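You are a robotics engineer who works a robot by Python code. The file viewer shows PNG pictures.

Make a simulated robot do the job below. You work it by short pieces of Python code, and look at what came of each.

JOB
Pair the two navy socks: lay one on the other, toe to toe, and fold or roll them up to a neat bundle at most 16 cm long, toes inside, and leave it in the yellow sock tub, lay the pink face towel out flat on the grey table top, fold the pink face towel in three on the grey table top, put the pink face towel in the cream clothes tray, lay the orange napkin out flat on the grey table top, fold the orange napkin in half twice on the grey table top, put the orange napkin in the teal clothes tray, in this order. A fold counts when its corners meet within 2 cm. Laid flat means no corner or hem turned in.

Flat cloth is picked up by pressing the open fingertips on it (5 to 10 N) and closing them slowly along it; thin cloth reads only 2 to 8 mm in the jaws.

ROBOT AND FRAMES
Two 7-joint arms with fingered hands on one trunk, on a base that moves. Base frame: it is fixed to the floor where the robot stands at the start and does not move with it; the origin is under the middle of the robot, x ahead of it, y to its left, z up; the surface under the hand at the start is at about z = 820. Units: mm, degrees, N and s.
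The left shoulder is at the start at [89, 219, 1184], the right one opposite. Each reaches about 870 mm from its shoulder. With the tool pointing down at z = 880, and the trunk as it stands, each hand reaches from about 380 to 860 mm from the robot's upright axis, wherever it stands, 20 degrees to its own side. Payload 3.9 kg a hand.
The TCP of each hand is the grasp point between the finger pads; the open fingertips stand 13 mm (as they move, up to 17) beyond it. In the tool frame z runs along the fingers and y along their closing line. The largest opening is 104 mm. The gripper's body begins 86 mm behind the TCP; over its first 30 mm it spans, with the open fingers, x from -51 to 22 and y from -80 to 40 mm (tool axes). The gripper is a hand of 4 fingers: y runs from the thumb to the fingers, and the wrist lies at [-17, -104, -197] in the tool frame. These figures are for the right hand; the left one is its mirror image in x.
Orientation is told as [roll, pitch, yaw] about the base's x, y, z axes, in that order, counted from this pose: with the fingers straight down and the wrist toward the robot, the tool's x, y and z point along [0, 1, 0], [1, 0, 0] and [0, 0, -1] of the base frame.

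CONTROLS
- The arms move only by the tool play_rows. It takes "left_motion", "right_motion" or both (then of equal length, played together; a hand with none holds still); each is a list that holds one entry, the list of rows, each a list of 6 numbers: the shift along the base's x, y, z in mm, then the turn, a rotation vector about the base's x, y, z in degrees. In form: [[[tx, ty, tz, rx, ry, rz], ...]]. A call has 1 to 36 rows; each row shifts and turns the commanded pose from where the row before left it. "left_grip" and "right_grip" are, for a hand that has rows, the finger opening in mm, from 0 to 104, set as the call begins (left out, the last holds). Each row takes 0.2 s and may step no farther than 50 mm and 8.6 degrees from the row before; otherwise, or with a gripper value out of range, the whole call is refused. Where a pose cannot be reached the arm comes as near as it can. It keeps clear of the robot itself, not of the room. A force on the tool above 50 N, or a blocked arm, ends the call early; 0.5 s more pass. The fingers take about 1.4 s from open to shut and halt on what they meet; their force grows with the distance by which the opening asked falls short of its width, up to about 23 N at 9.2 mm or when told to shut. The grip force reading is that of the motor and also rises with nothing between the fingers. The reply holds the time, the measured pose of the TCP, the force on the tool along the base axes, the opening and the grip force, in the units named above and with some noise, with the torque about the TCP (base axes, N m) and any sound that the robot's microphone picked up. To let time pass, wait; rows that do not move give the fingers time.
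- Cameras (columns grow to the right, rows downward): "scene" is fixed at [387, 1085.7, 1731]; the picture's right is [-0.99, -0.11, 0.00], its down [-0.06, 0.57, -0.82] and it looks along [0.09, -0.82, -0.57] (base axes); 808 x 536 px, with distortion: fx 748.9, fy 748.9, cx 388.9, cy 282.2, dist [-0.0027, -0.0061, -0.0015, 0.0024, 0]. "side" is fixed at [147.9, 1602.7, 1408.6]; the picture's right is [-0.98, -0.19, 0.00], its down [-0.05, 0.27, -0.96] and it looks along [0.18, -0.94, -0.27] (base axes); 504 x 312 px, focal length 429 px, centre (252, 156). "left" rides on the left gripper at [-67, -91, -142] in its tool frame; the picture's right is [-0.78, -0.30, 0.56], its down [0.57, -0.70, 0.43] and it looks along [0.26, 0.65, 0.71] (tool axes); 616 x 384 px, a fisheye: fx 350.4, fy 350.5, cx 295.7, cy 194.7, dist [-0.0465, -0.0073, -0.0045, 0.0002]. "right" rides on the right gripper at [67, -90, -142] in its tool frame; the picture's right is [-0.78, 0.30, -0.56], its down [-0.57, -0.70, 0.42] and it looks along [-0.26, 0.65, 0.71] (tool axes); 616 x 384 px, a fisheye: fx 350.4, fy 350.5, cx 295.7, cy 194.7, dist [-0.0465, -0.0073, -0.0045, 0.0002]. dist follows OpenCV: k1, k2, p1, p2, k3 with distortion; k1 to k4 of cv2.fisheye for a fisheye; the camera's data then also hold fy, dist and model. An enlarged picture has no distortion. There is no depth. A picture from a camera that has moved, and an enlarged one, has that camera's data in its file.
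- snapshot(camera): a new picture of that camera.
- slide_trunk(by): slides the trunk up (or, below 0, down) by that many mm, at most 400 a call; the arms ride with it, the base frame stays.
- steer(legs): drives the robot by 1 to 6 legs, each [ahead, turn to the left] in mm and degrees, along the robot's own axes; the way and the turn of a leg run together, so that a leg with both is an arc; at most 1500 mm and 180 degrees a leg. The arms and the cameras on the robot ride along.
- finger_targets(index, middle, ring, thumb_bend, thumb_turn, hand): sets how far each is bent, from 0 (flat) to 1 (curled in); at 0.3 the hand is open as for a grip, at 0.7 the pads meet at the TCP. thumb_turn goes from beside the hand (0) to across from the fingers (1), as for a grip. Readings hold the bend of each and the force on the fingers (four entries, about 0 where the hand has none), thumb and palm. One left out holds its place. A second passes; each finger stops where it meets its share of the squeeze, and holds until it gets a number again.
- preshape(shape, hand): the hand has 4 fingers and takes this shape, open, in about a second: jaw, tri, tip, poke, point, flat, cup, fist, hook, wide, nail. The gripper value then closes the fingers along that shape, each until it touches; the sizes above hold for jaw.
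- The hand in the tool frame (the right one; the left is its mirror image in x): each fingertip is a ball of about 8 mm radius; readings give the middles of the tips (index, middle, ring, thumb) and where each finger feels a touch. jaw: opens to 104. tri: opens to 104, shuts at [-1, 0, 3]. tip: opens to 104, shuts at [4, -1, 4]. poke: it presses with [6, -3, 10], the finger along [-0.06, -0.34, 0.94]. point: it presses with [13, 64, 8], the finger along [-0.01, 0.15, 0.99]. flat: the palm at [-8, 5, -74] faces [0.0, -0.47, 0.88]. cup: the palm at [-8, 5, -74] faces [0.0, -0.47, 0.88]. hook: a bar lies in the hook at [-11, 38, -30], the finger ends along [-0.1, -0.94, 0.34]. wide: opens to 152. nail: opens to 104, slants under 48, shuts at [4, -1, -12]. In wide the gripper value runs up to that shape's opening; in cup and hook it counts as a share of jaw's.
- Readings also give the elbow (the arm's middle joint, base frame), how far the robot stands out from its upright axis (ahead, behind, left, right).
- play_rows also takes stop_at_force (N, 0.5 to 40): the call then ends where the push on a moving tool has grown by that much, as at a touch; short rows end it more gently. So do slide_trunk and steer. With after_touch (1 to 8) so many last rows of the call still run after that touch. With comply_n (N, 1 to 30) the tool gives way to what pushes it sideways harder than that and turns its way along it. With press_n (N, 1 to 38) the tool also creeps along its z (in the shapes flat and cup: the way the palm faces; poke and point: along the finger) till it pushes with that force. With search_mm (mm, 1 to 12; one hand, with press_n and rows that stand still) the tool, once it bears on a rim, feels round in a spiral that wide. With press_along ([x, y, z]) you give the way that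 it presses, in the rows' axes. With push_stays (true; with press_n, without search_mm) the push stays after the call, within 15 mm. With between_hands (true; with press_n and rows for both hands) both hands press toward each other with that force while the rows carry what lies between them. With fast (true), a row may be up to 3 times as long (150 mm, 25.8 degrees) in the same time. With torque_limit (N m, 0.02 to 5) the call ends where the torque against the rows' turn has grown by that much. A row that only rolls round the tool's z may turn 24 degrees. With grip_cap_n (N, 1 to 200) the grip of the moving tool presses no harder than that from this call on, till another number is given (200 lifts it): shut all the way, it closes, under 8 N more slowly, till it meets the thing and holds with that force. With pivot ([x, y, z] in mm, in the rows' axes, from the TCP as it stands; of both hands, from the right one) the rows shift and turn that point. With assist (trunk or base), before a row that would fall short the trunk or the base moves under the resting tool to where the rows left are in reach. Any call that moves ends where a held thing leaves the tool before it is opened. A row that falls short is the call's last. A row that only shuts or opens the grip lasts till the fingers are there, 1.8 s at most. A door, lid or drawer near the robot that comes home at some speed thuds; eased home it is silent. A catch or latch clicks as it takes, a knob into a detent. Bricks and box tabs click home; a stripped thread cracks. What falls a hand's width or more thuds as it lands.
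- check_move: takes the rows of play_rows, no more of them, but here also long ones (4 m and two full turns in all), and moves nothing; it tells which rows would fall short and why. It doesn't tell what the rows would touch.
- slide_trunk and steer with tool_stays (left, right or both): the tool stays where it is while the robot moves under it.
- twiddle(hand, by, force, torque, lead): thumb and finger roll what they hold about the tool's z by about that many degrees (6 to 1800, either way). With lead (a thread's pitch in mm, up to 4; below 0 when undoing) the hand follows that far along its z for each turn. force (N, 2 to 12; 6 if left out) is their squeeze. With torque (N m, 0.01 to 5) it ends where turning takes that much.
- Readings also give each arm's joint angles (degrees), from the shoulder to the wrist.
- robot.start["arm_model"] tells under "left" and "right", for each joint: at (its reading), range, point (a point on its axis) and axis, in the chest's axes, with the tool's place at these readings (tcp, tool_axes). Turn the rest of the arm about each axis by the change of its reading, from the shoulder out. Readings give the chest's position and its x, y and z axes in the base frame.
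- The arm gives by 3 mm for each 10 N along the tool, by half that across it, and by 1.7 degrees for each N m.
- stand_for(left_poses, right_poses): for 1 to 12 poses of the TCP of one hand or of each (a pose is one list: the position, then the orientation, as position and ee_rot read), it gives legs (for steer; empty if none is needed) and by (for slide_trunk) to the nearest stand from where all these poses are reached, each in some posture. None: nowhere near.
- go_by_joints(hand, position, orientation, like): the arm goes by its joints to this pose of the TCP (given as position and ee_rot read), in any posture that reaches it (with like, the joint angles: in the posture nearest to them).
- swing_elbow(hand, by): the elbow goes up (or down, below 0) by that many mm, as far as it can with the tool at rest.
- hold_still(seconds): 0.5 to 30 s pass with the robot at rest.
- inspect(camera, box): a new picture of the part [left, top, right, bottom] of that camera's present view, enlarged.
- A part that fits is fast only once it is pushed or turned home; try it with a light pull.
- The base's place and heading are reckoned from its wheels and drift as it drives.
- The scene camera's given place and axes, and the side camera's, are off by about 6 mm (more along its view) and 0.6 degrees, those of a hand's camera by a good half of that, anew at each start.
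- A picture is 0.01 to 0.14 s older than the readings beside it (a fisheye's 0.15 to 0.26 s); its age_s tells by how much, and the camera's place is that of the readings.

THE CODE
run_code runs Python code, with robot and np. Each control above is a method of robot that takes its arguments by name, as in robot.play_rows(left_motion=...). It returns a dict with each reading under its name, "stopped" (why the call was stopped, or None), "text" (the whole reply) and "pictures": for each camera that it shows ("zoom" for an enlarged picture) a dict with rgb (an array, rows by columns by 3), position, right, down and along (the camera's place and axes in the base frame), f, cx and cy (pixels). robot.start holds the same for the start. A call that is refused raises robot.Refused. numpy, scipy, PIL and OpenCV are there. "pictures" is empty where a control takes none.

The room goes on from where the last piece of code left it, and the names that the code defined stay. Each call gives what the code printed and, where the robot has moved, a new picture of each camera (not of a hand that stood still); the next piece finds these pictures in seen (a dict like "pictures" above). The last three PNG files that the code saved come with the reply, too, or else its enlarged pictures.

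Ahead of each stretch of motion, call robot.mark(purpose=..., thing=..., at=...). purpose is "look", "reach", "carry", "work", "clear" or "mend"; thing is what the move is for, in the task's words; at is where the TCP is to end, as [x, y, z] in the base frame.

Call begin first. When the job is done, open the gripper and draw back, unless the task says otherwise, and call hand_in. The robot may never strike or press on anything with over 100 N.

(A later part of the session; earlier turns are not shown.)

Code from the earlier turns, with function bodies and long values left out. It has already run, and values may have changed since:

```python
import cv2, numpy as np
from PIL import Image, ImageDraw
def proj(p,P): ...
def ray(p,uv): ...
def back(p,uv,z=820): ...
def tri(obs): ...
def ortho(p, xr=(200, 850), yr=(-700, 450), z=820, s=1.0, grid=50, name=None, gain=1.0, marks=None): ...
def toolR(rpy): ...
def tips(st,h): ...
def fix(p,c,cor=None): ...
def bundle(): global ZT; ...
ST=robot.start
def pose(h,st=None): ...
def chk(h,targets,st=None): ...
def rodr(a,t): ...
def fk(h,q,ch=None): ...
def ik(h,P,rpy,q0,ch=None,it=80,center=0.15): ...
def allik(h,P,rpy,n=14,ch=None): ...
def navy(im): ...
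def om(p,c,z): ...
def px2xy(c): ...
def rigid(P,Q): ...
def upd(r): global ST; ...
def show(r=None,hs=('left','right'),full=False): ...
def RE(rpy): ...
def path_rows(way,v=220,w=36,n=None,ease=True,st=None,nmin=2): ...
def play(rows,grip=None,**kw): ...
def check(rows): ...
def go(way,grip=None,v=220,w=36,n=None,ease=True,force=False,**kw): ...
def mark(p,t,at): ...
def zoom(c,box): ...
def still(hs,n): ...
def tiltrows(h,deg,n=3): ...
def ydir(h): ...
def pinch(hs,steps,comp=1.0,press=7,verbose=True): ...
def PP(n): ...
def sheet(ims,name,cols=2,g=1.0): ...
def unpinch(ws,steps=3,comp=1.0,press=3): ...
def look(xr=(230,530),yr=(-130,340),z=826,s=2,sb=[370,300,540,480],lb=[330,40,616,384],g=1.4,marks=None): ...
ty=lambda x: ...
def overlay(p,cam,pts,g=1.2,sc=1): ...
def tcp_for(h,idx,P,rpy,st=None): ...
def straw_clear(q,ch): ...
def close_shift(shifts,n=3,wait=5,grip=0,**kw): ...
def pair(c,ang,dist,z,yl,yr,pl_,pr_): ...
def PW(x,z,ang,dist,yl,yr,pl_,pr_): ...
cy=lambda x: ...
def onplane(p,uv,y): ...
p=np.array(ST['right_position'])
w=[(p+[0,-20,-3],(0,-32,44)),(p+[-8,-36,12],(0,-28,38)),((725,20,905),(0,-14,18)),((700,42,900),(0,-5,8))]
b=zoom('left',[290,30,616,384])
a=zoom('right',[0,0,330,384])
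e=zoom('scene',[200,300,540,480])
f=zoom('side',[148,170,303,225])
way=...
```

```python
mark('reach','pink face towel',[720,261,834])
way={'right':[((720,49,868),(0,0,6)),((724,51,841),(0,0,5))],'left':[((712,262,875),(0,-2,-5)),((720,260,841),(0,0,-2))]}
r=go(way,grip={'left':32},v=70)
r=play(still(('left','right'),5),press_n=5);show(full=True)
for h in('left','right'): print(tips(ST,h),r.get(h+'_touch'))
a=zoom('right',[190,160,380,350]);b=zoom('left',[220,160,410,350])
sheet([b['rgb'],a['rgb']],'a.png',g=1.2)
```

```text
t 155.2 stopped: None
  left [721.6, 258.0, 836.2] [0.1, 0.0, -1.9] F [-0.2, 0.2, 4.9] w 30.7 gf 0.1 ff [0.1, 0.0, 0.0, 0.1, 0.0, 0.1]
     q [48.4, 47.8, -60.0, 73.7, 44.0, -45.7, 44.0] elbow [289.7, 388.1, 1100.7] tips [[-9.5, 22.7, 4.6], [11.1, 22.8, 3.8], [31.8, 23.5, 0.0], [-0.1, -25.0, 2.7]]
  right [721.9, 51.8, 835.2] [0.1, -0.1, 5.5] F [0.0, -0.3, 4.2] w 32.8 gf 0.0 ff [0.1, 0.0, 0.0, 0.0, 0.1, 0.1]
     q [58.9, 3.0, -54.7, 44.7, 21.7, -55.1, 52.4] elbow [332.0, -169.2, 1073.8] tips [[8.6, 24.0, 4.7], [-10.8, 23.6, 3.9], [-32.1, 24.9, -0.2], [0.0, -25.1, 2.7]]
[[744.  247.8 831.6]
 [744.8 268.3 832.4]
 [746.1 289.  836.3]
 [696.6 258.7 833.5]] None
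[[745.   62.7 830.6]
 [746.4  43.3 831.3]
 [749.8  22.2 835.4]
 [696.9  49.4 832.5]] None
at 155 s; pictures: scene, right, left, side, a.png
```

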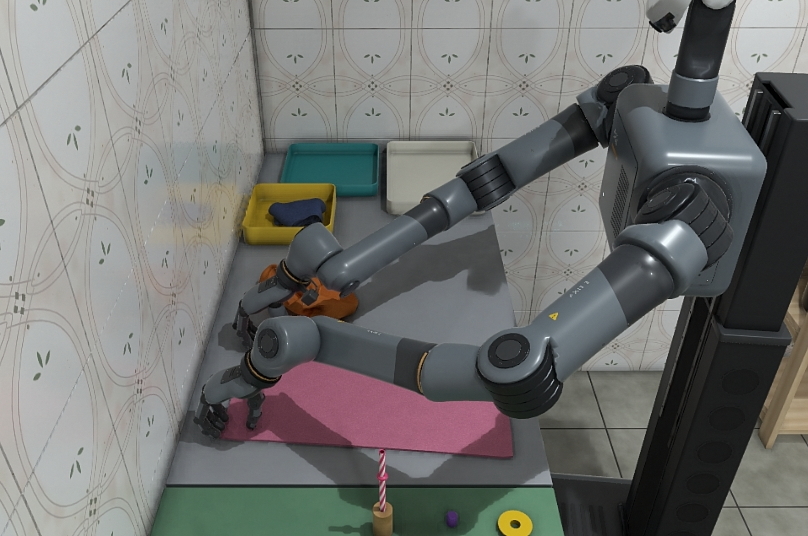

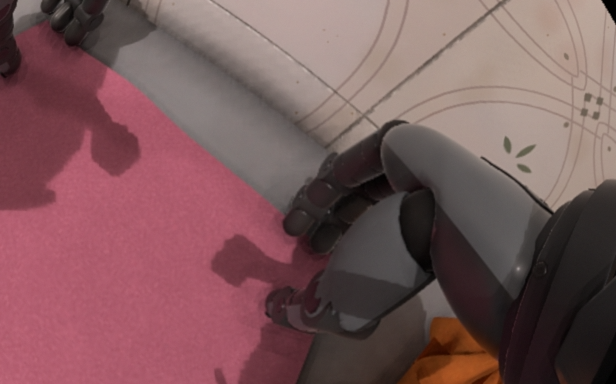

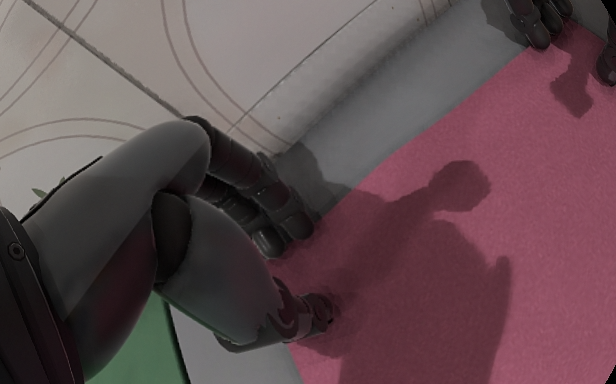

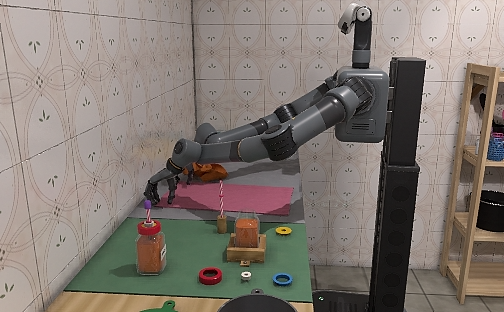

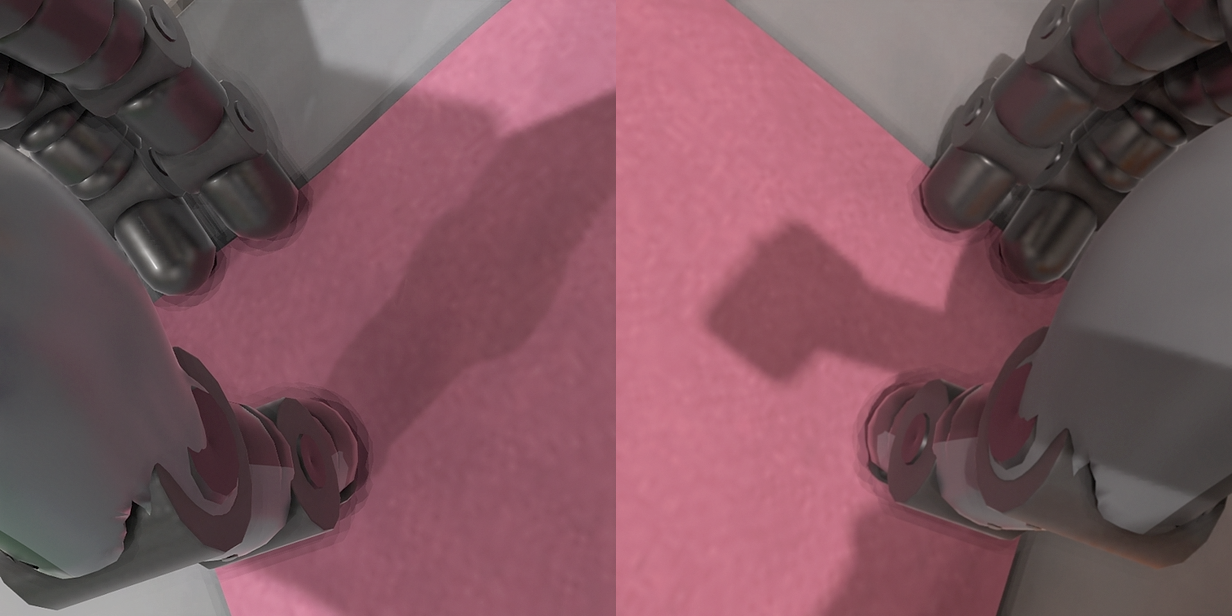

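```python
mark('work','pink face towel',[708,258,836])
def settle_grip(hs,tries=3):
    for k in range(tries):
        if all(ST[h+'_gripper_force']>15 for h in hs): return
        play(still(hs,2),grip={h:0 for h in hs})
pinch(('left','right'),[16,0],comp=-0.9,press=6);settle_grip(('left','right'));show(full=True)
a=zoom('right',[190,160,380,350]);b=zoom('left',[220,160,410,350]);c=zoom('left',[500,0,616,110]);d=zoom('right',[0,0,130,100])
sheet([b['rgb'],a['rgb'],d['rgb'],c['rgb']],'a.png',g=1.2)
```

```text
t 156.1 stopped: None
  left [714.7, 259.1, 834.3] [0.1, -0.1, -1.9] F [-0.7, -0.9, 2.8] w 19.8 gf 14.6 ff [0.0, 0.0, 0.0, 0.0, 0.0, 0.0]
  right [714.9, 51.4, 835.2] [0.2, -0.2, 5.6] F [0.2, 0.4, 5.1] w 19.1 gf 15.8 ff [0.0, 0.0, 0.1, 0.0, 0.0, 0.0]
t 157.4 stopped: None
  left [709.2, 257.1, 835.7] [-0.1, -0.3, -1.8] F [1.6, -0.2, 7.3] w 4.4 gf 22.8 ff [0.0, 0.0, 0.1, 0.1, 0.0, 0.0]
  right [709.4, 51.6, 833.0] [0.2, -0.4, 5.5] F [0.7, -0.3, 7.1] w 8.3 gf 22.7 ff [0.0, 0.0, 0.0, 0.1, 0.0, 0.1]
t 157.4 stopped: None
  left [709.2, 257.1, 835.7] [-0.1, -0.3, -1.8] F [1.6, -0.2, 7.3] w 4.4 gf 22.8 ff [0.0, 0.0, 0.1, 0.1, 0.0, 0.0]
     q [46.5, 49.6, -59.4, 77.4, 42.2, -46.0, 45.8] elbow [280.6, 397.6, 1096.9] tips [[-7.2, 7.3, 3.7], [11.4, 9.8, 2.6], [29.8, 3.7, 0.3], [0.5, -5.9, 1.3]]
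  right [709.4, 51.6, 833.0] [0.2, -0.4, 5.5] F [0.7, -0.3, 7.1] w 8.3 gf 22.7 ff [0.0, 0.0, 0.0, 0.1, 0.0, 0.1]
     q [55.8, 5.0, -54.5, 50.9, 19.3, -57.4, 53.9] elbow [325.4, -180.6, 1060.6] tips [[7.6, 11.1, 2.7], [-10.1, 11.1, 2.8], [-30.4, 6.7, 0.4], [0.7, -6.4, 0.3]]
at 157 s; pictures: scene, right, left, side, a.png
```

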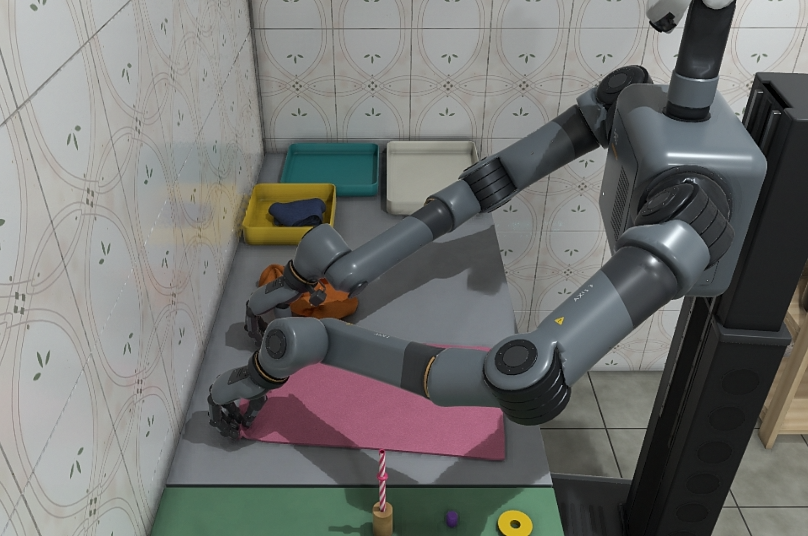

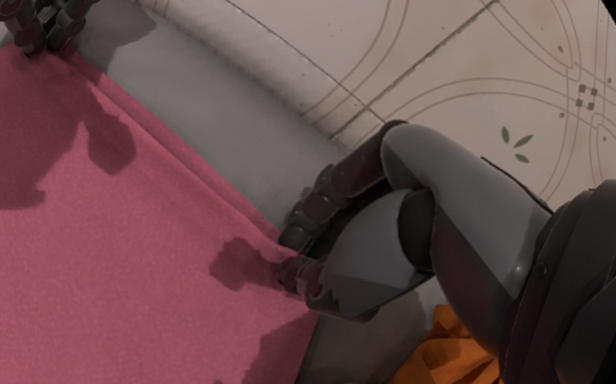

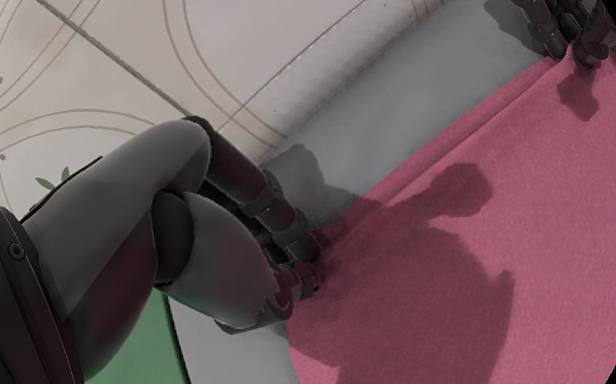

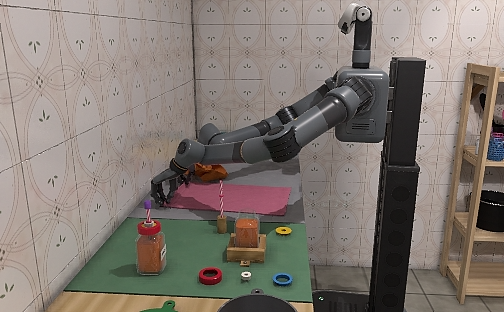

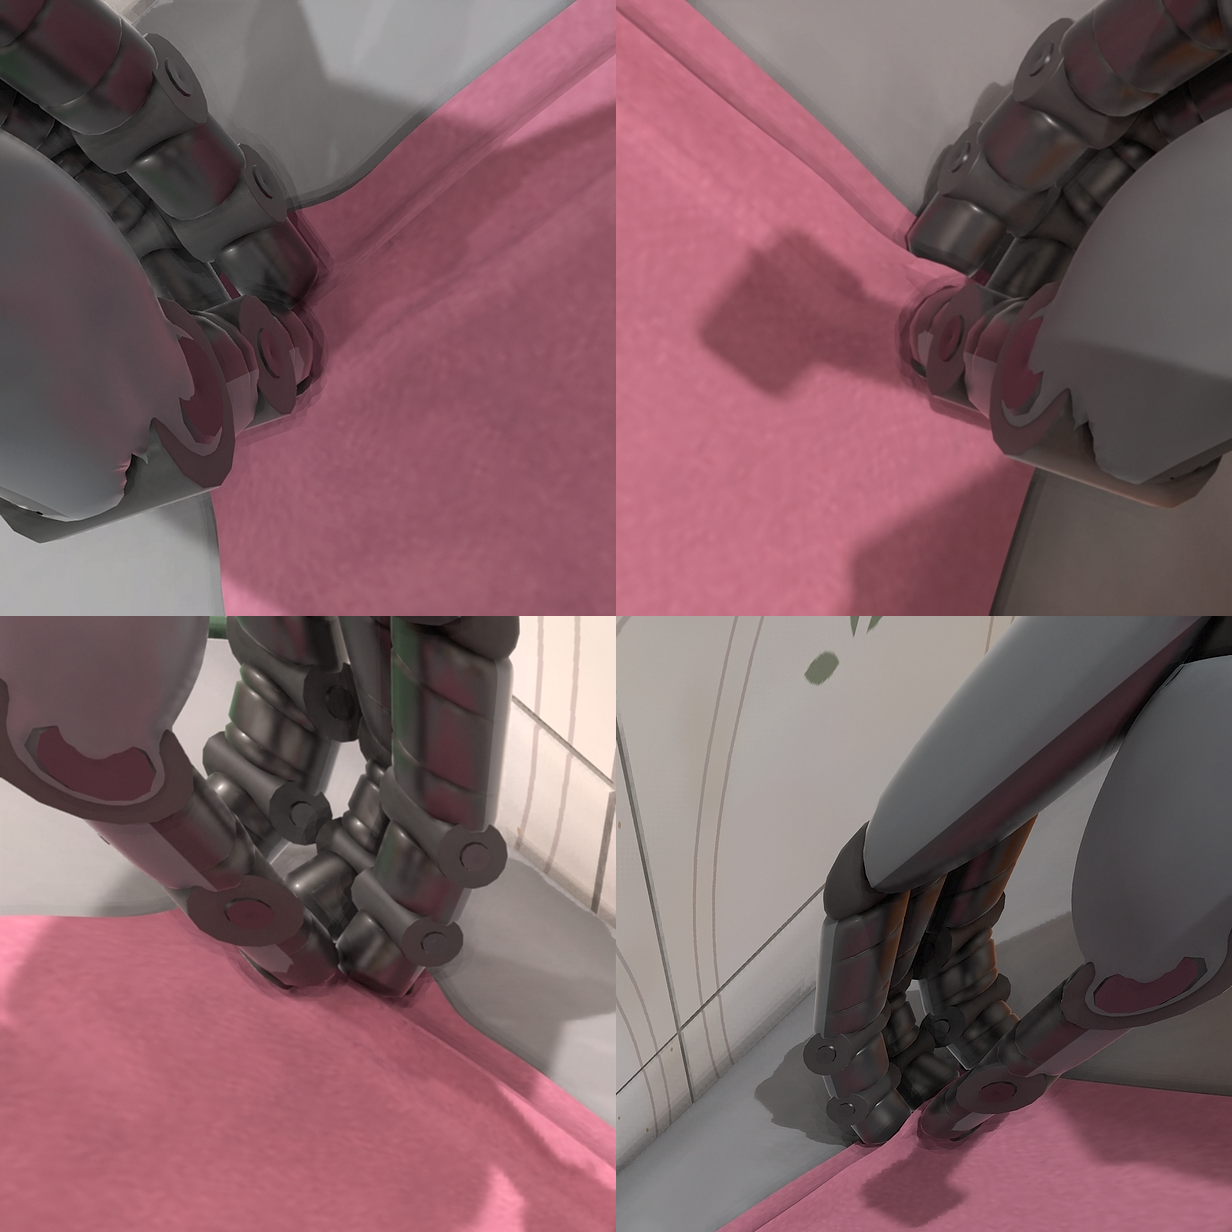

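```python
pl=np.array(ST['left_position']);pr=np.array(ST['right_position'])
r=go({'left':[(pl+[-6,0,26],None)],'right':[(pr+[-6,0,28],None)]},v=40);show(full=True)
a=zoom('right',[190,160,380,350]);b=zoom('left',[220,160,410,350]);c=zoom('left',[500,0,616,110]);d=zoom('right',[0,0,130,100])
sheet([b['rgb'],a['rgb'],d['rgb'],c['rgb']],'a.png',g=1.2)
```

```text
t 158.9 stopped: None
  left [701.7, 261.3, 856.1] [0.0, 0.2, -1.8] F [-0.6, -0.4, -0.4] w 1.5 gf 22.9 ff [0.0, 0.0, 0.1, 0.0, 0.1, 0.0]
     q [46.3, 52.5, -58.0, 82.2, 43.3, -49.1, 46.2] elbow [275.4, 411.9, 1107.7] tips [[-7.7, 1.2, 1.6], [10.8, 11.3, 4.4], [30.4, 0.7, -0.2], [0.5, -4.2, 1.4]]
  right [702.4, 49.7, 856.9] [0.1, 0.1, 5.2] F [-0.1, -1.1, -0.1] w 4.0 gf 22.5 ff [0.0, 0.0, 0.0, 0.0, 0.1, 0.0]
     q [54.9, 7.4, -52.7, 58.1, 19.1, -63.0, 53.5] elbow [325.9, -195.1, 1059.1] tips [[8.4, 10.8, 4.8], [-10.8, 10.0, 4.0], [-29.1, 4.3, -0.2], [0.7, -5.9, 1.4]]
at 159 s; pictures: scene, right, left, side, a.png
```

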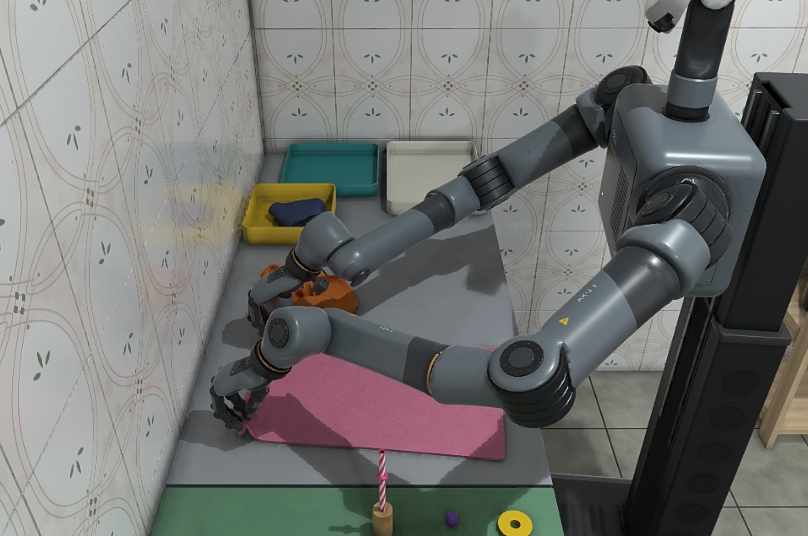

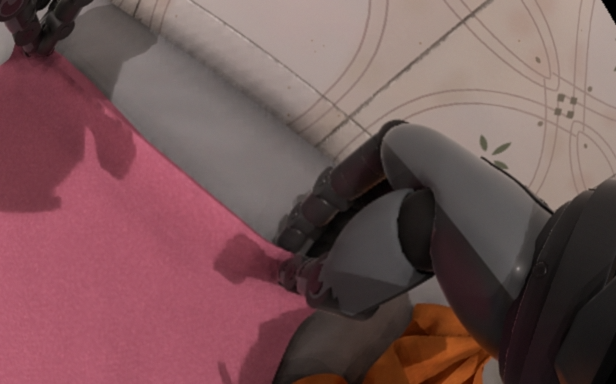

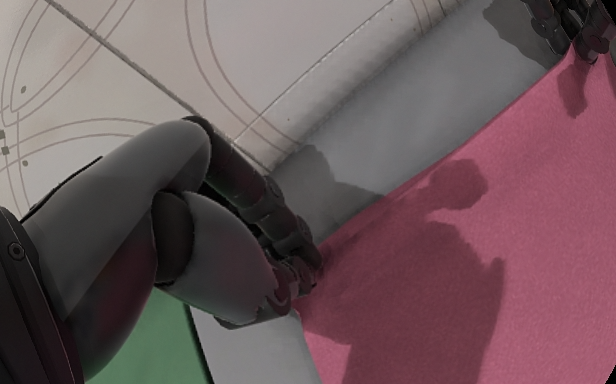

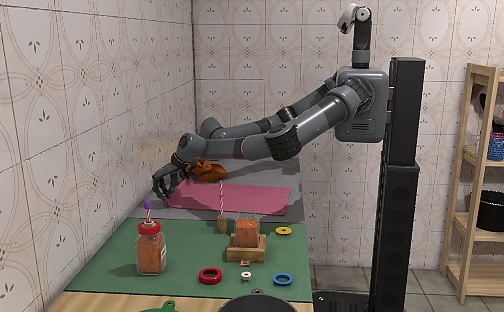

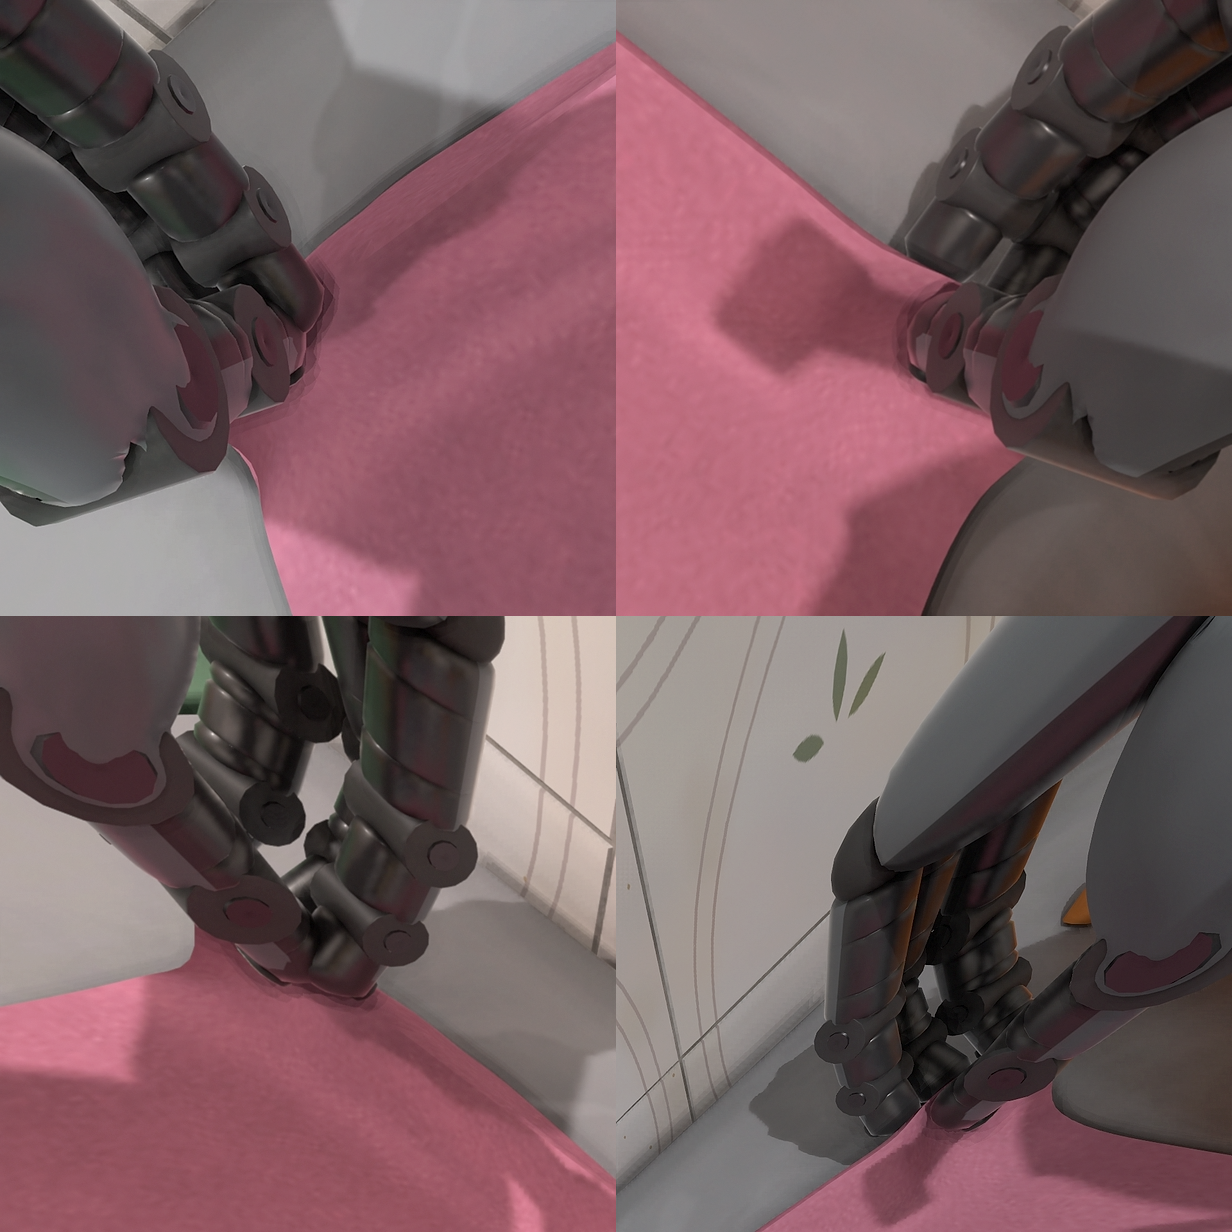

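```python
e=zoom('scene',[200,300,540,480]);f=zoom('side',[148,170,303,225])
ortho(fix(e,'scene'),z=824,name='o_s.png',xr=(200,840),yr=(-60,360),s=1.5,gain=1.2);ortho(fix(f,'side'),z=824,name='o_d.png',xr=(200,840),yr=(-60,360),s=1.5,gain=1.2);
```

```text
at 159 s; pictures: o_s.png, o_d.png
```

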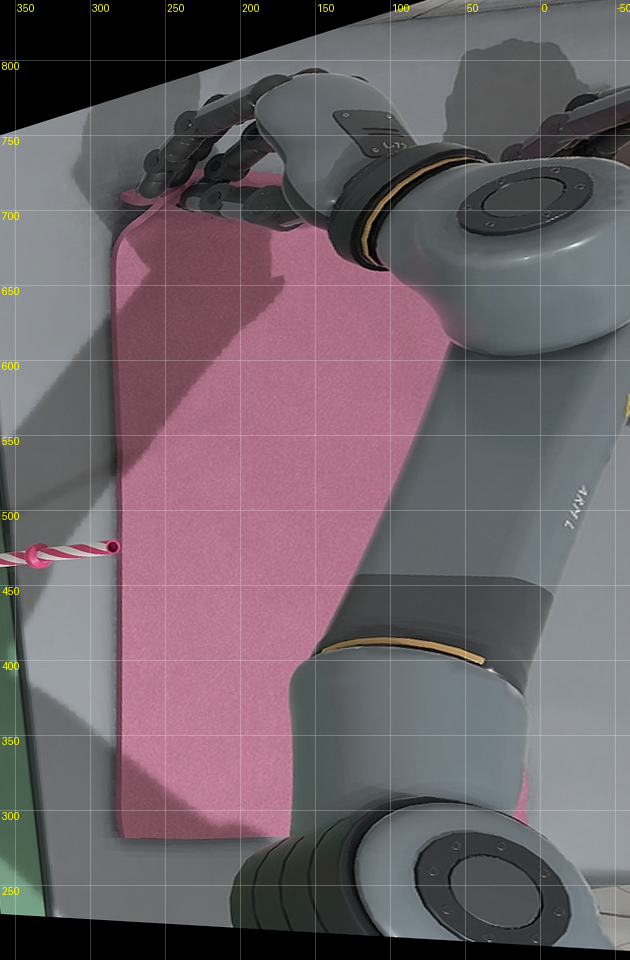

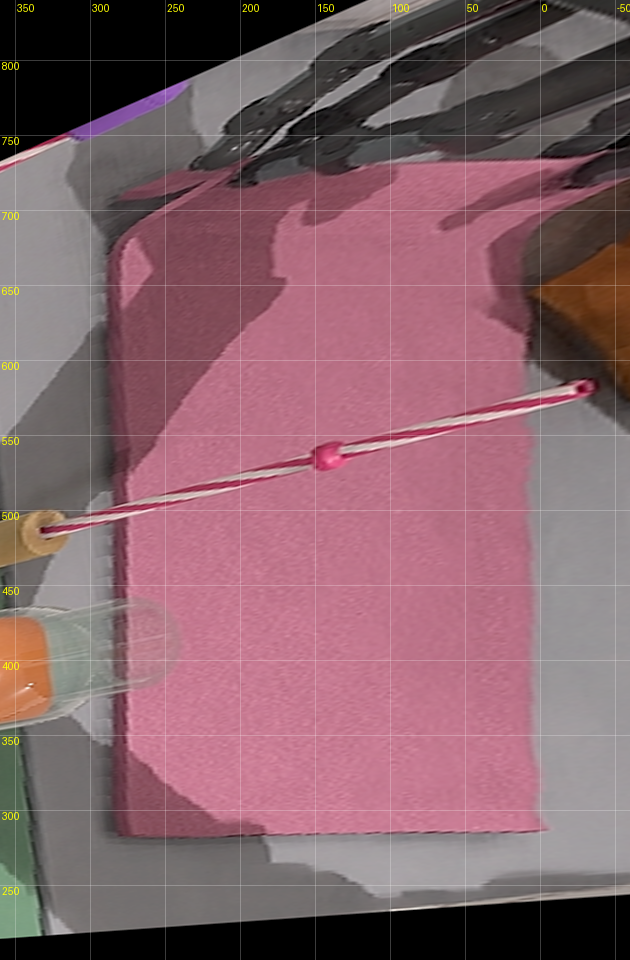

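```python
def two(x,z,p,yl=257,yr=50,dx=2,yawl=-4,yawr=5): return ((x-dx/2,yl,z),(0,p,yawl)),((x+dx/2,yr,z),(0,p,yawr))
W=[two(668,897,-4,258,50),two(606,936,-12,257,50),two(548,897,-22,256,49.5,yawl=-6),two(508,848,-28,256,49,yawl=-6)]
mark('work','pink face towel',W[-1][0][0])
r=go({'left':[w[0] for w in W],'right':[w[1] for w in W]},v=100,w=25);show(full=True)
e=zoom('scene',[200,300,540,480]);f=zoom('side',[148,170,303,225]);a=zoom('right',[0,0,400,384]);b=zoom('left',[210,0,616,384])
ortho(fix(e,'scene'),z=830,name='o_s.png',xr=(250,700),yr=(-60,360),s=2,gain=1.2)
sheet([b['rgb'],a['rgb'],f['rgb']],'a.png',g=1.2)
```

```text
t 162.7 stopped: None
  left [507.4, 255.1, 848.7] [0.4, -28.1, -6.3] F [0.1, -0.4, 0.8] w 0.6 gf 22.8 ff [0.1, 0.0, 0.1, 0.0, 0.0, 0.1]
     q [-11.3, 62.8, -33.8, 116.8, -35.3, -30.5, 90.7] elbow [46.6, 471.2, 1064.5] tips [[-6.9, 2.3, 1.6], [10.8, 11.0, 5.5], [30.4, 0.7, -0.2], [-0.4, -4.9, -0.1]]
  right [508.1, 51.2, 848.3] [0.4, -27.9, 5.1] F [0.3, 0.4, 0.1] w 3.7 gf 22.9 ff [0.0, 0.1, 0.0, 0.0, 0.0, 0.1]
     q [24.0, 24.3, -71.5, 102.9, -35.0, -71.0, 85.4] elbow [205.1, -308.0, 967.4] tips [[8.0, 11.4, 4.0], [-10.3, 9.8, 4.8], [-29.9, 2.3, 1.0], [0.7, -5.9, 1.4]]
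at 163 s; pictures: scene, right, left, side, o_s.png, a.png
```

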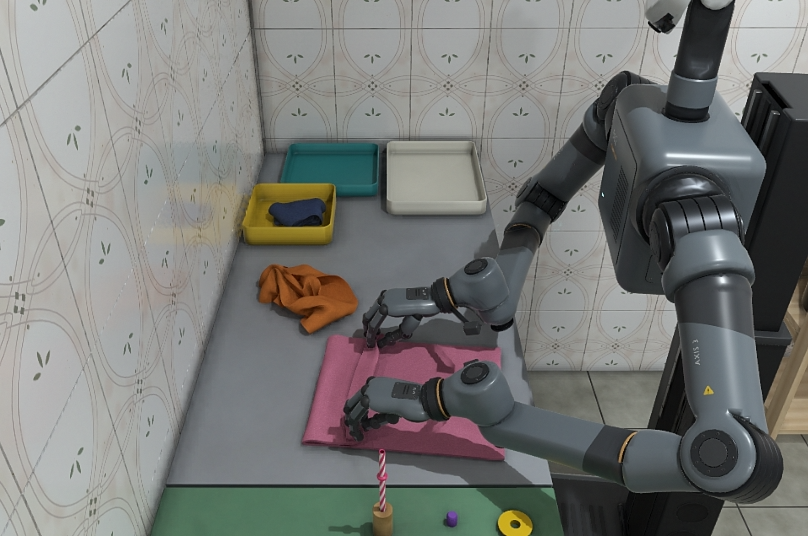

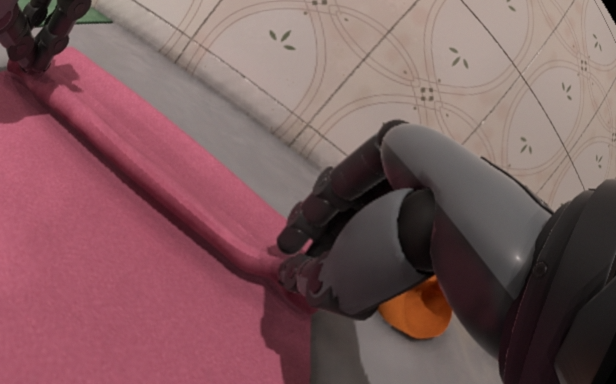

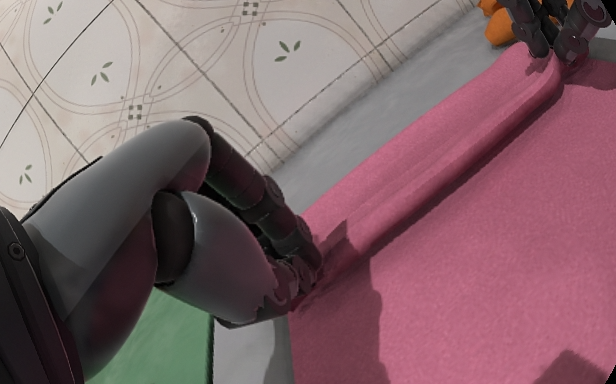

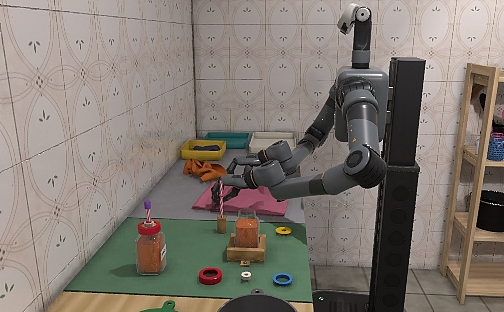

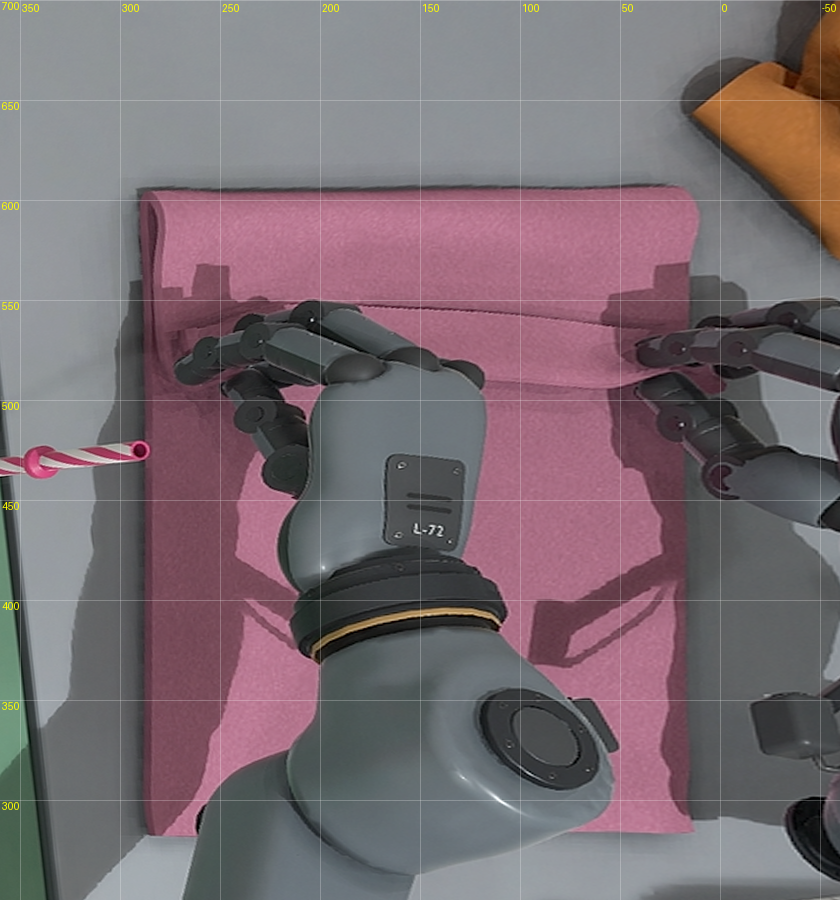

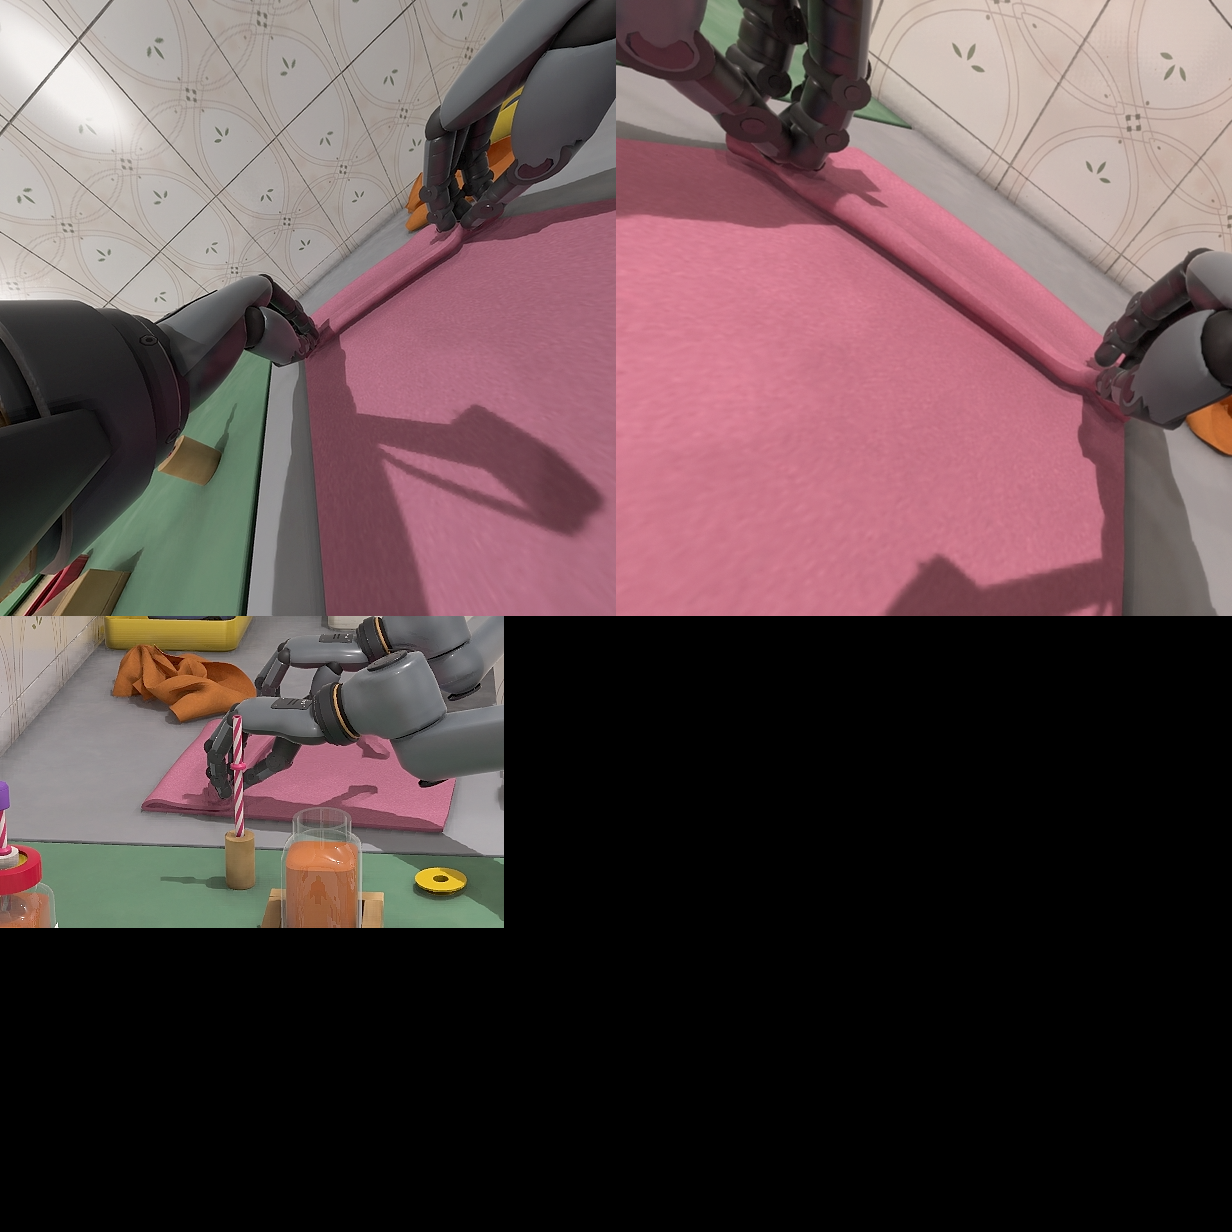

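```python
pl=np.array(ST['left_position']);pr=np.array(ST['right_position'])
mark('clear','pink face towel',pl+[-8,0,14])
r=go({'left':[(pl+[-8,0,14],None)],'right':[(pr+[-8,0,14],None)]},grip={'left':44,'right':44},n=4);show()
e=zoom('scene',[280,310,460,470]);a=zoom('right',[0,0,400,384]);b=zoom('left',[210,0,616,384])
sheet([b['rgb'],a['rgb'],e['rgb']],'a.png',g=1.2)
```

```text
t 163.9 stopped: None
  left [498.9, 254.3, 862.3] [0.3, -27.8, -6.3] F [0.4, -0.1, 0.0] w 42.7 gf 0.1 ff [0.0, 0.1, 0.0, 0.0, 0.0, 0.0]
  right [500.6, 49.2, 862.7] [0.4, -27.9, 5.1] F [0.2, -0.8, 0.4] w 42.3 gf 0.0 ff [0.1, 0.0, 0.0, 0.0, 0.0, 0.0]
at 164 s; pictures: scene, right, left, side, a.png
```

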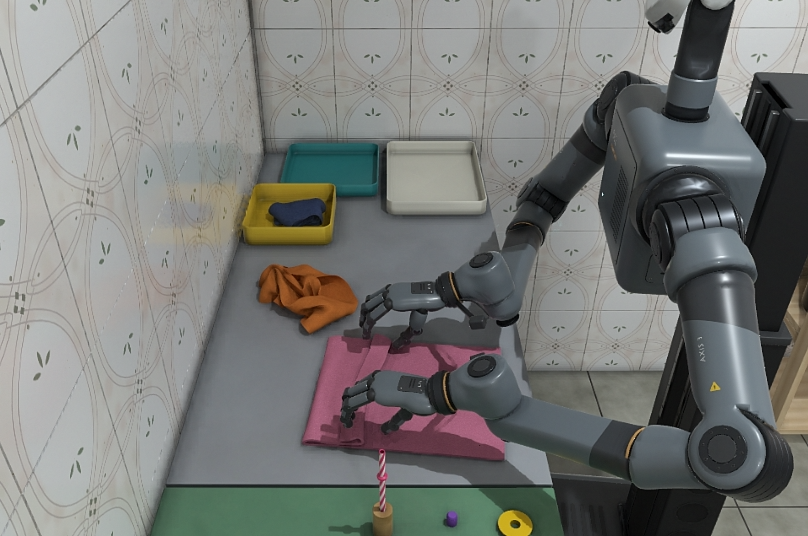

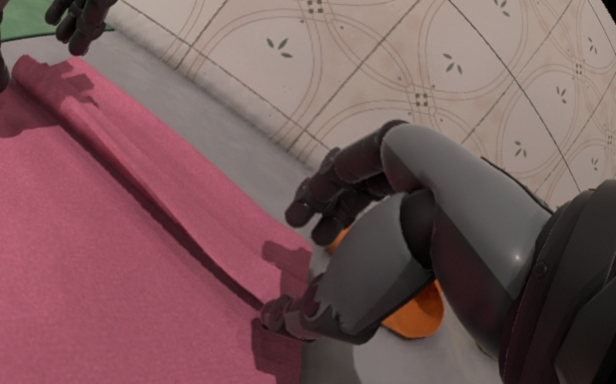

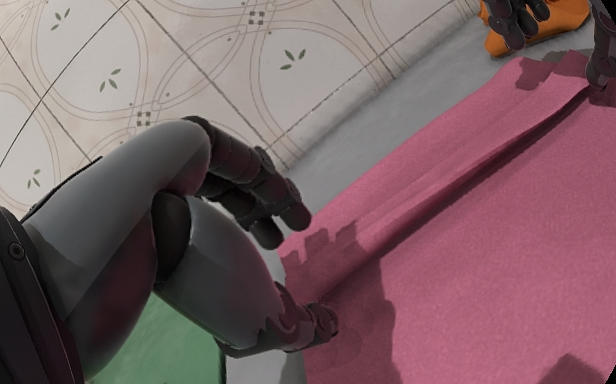

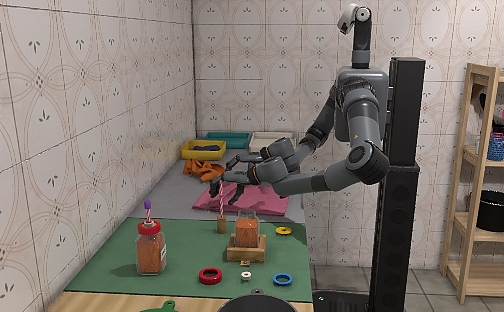

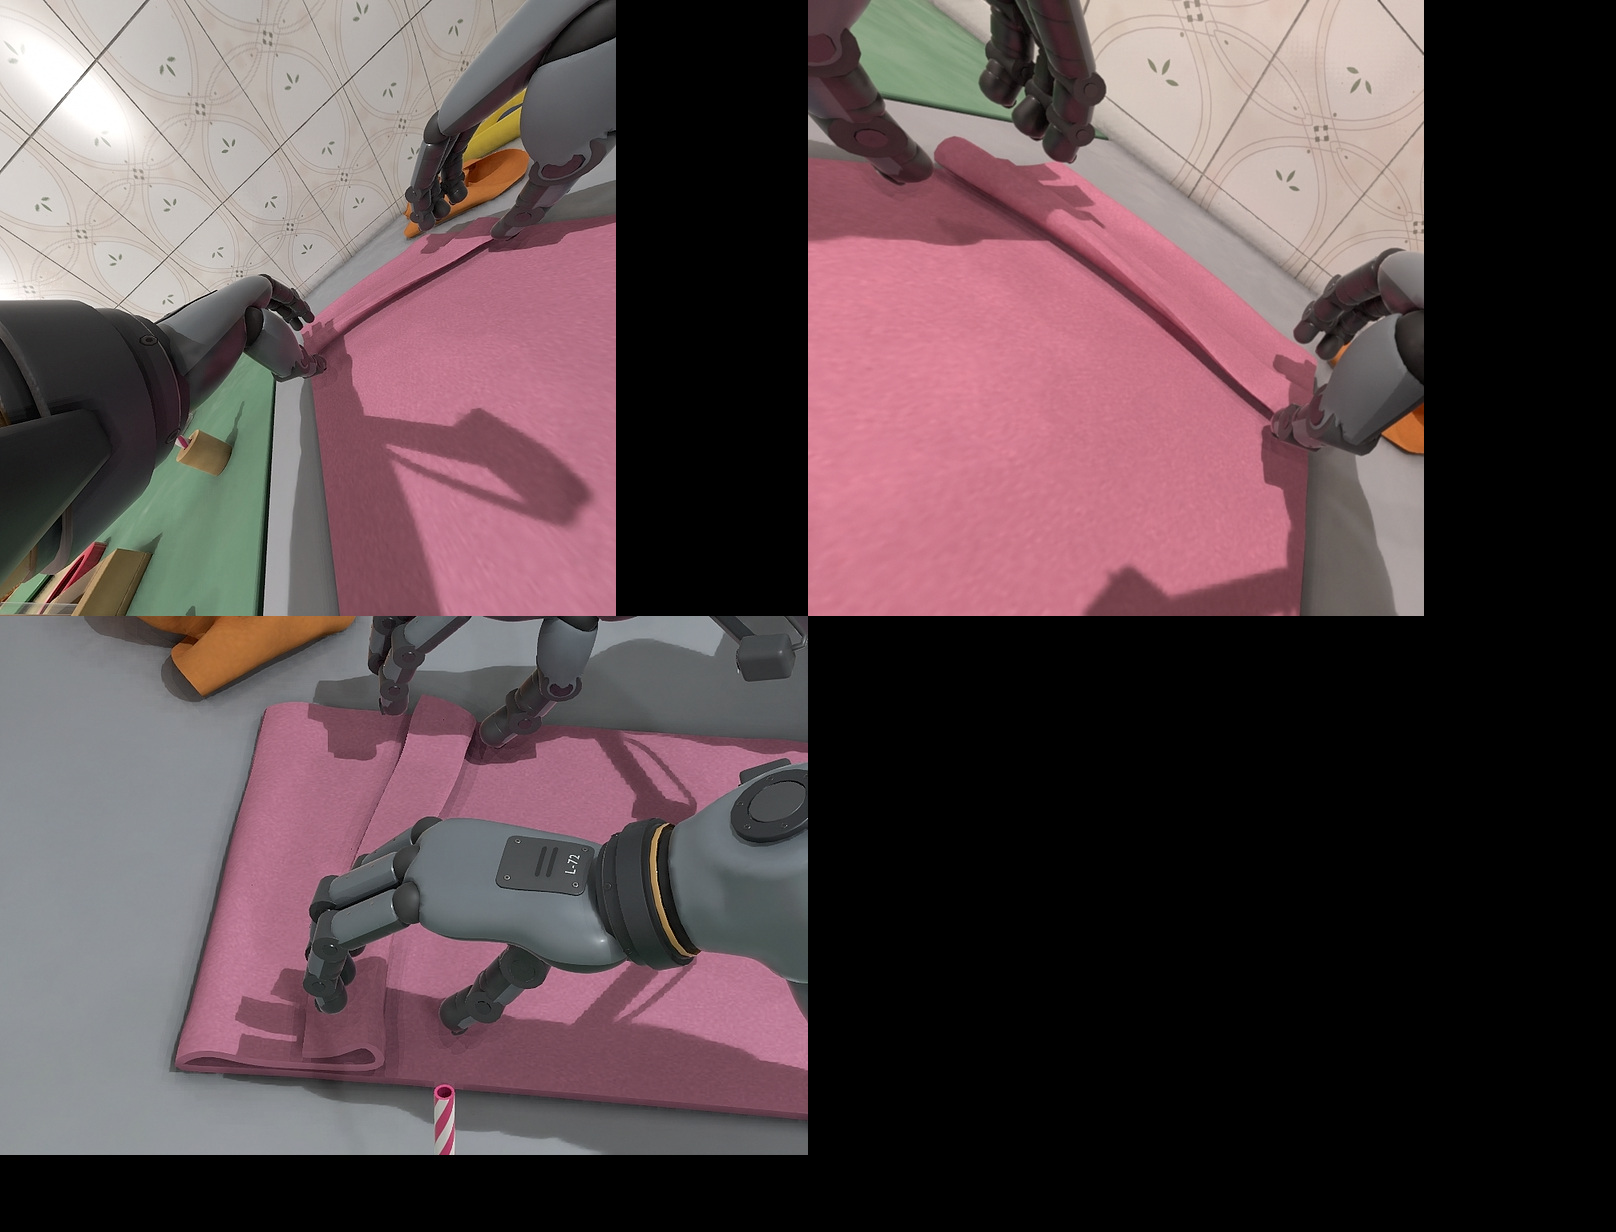

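```python
e2=zoom('scene',[296,420,376,460]);A=fix(e2,'scene');e3=zoom('scene',[345,325,425,375])
Image.fromarray(e2['rgb']).save('a.png');Image.fromarray(e3['rgb']).save('b.png')
ortho(fix(e,'scene'),z=834,name='o_s.png',xr=(430,640),yr=(-20,320),s=3,gain=1.2)
print(tips(ST,'left'),tips(ST,'right'))
```

```text
[[525.1 242.1 871.8]
 [528.2 261.9 873. ]
 [528.3 284.5 875.7]
 [473.4 257.2 845.6]] [[527.4  60.4 873.5]
 [529.9  40.6 874.3]
 [528.8  20.2 875.8]
 [474.6  46.3 845.6]]
at 164 s; pictures: a.png, b.png, o_s.png
```

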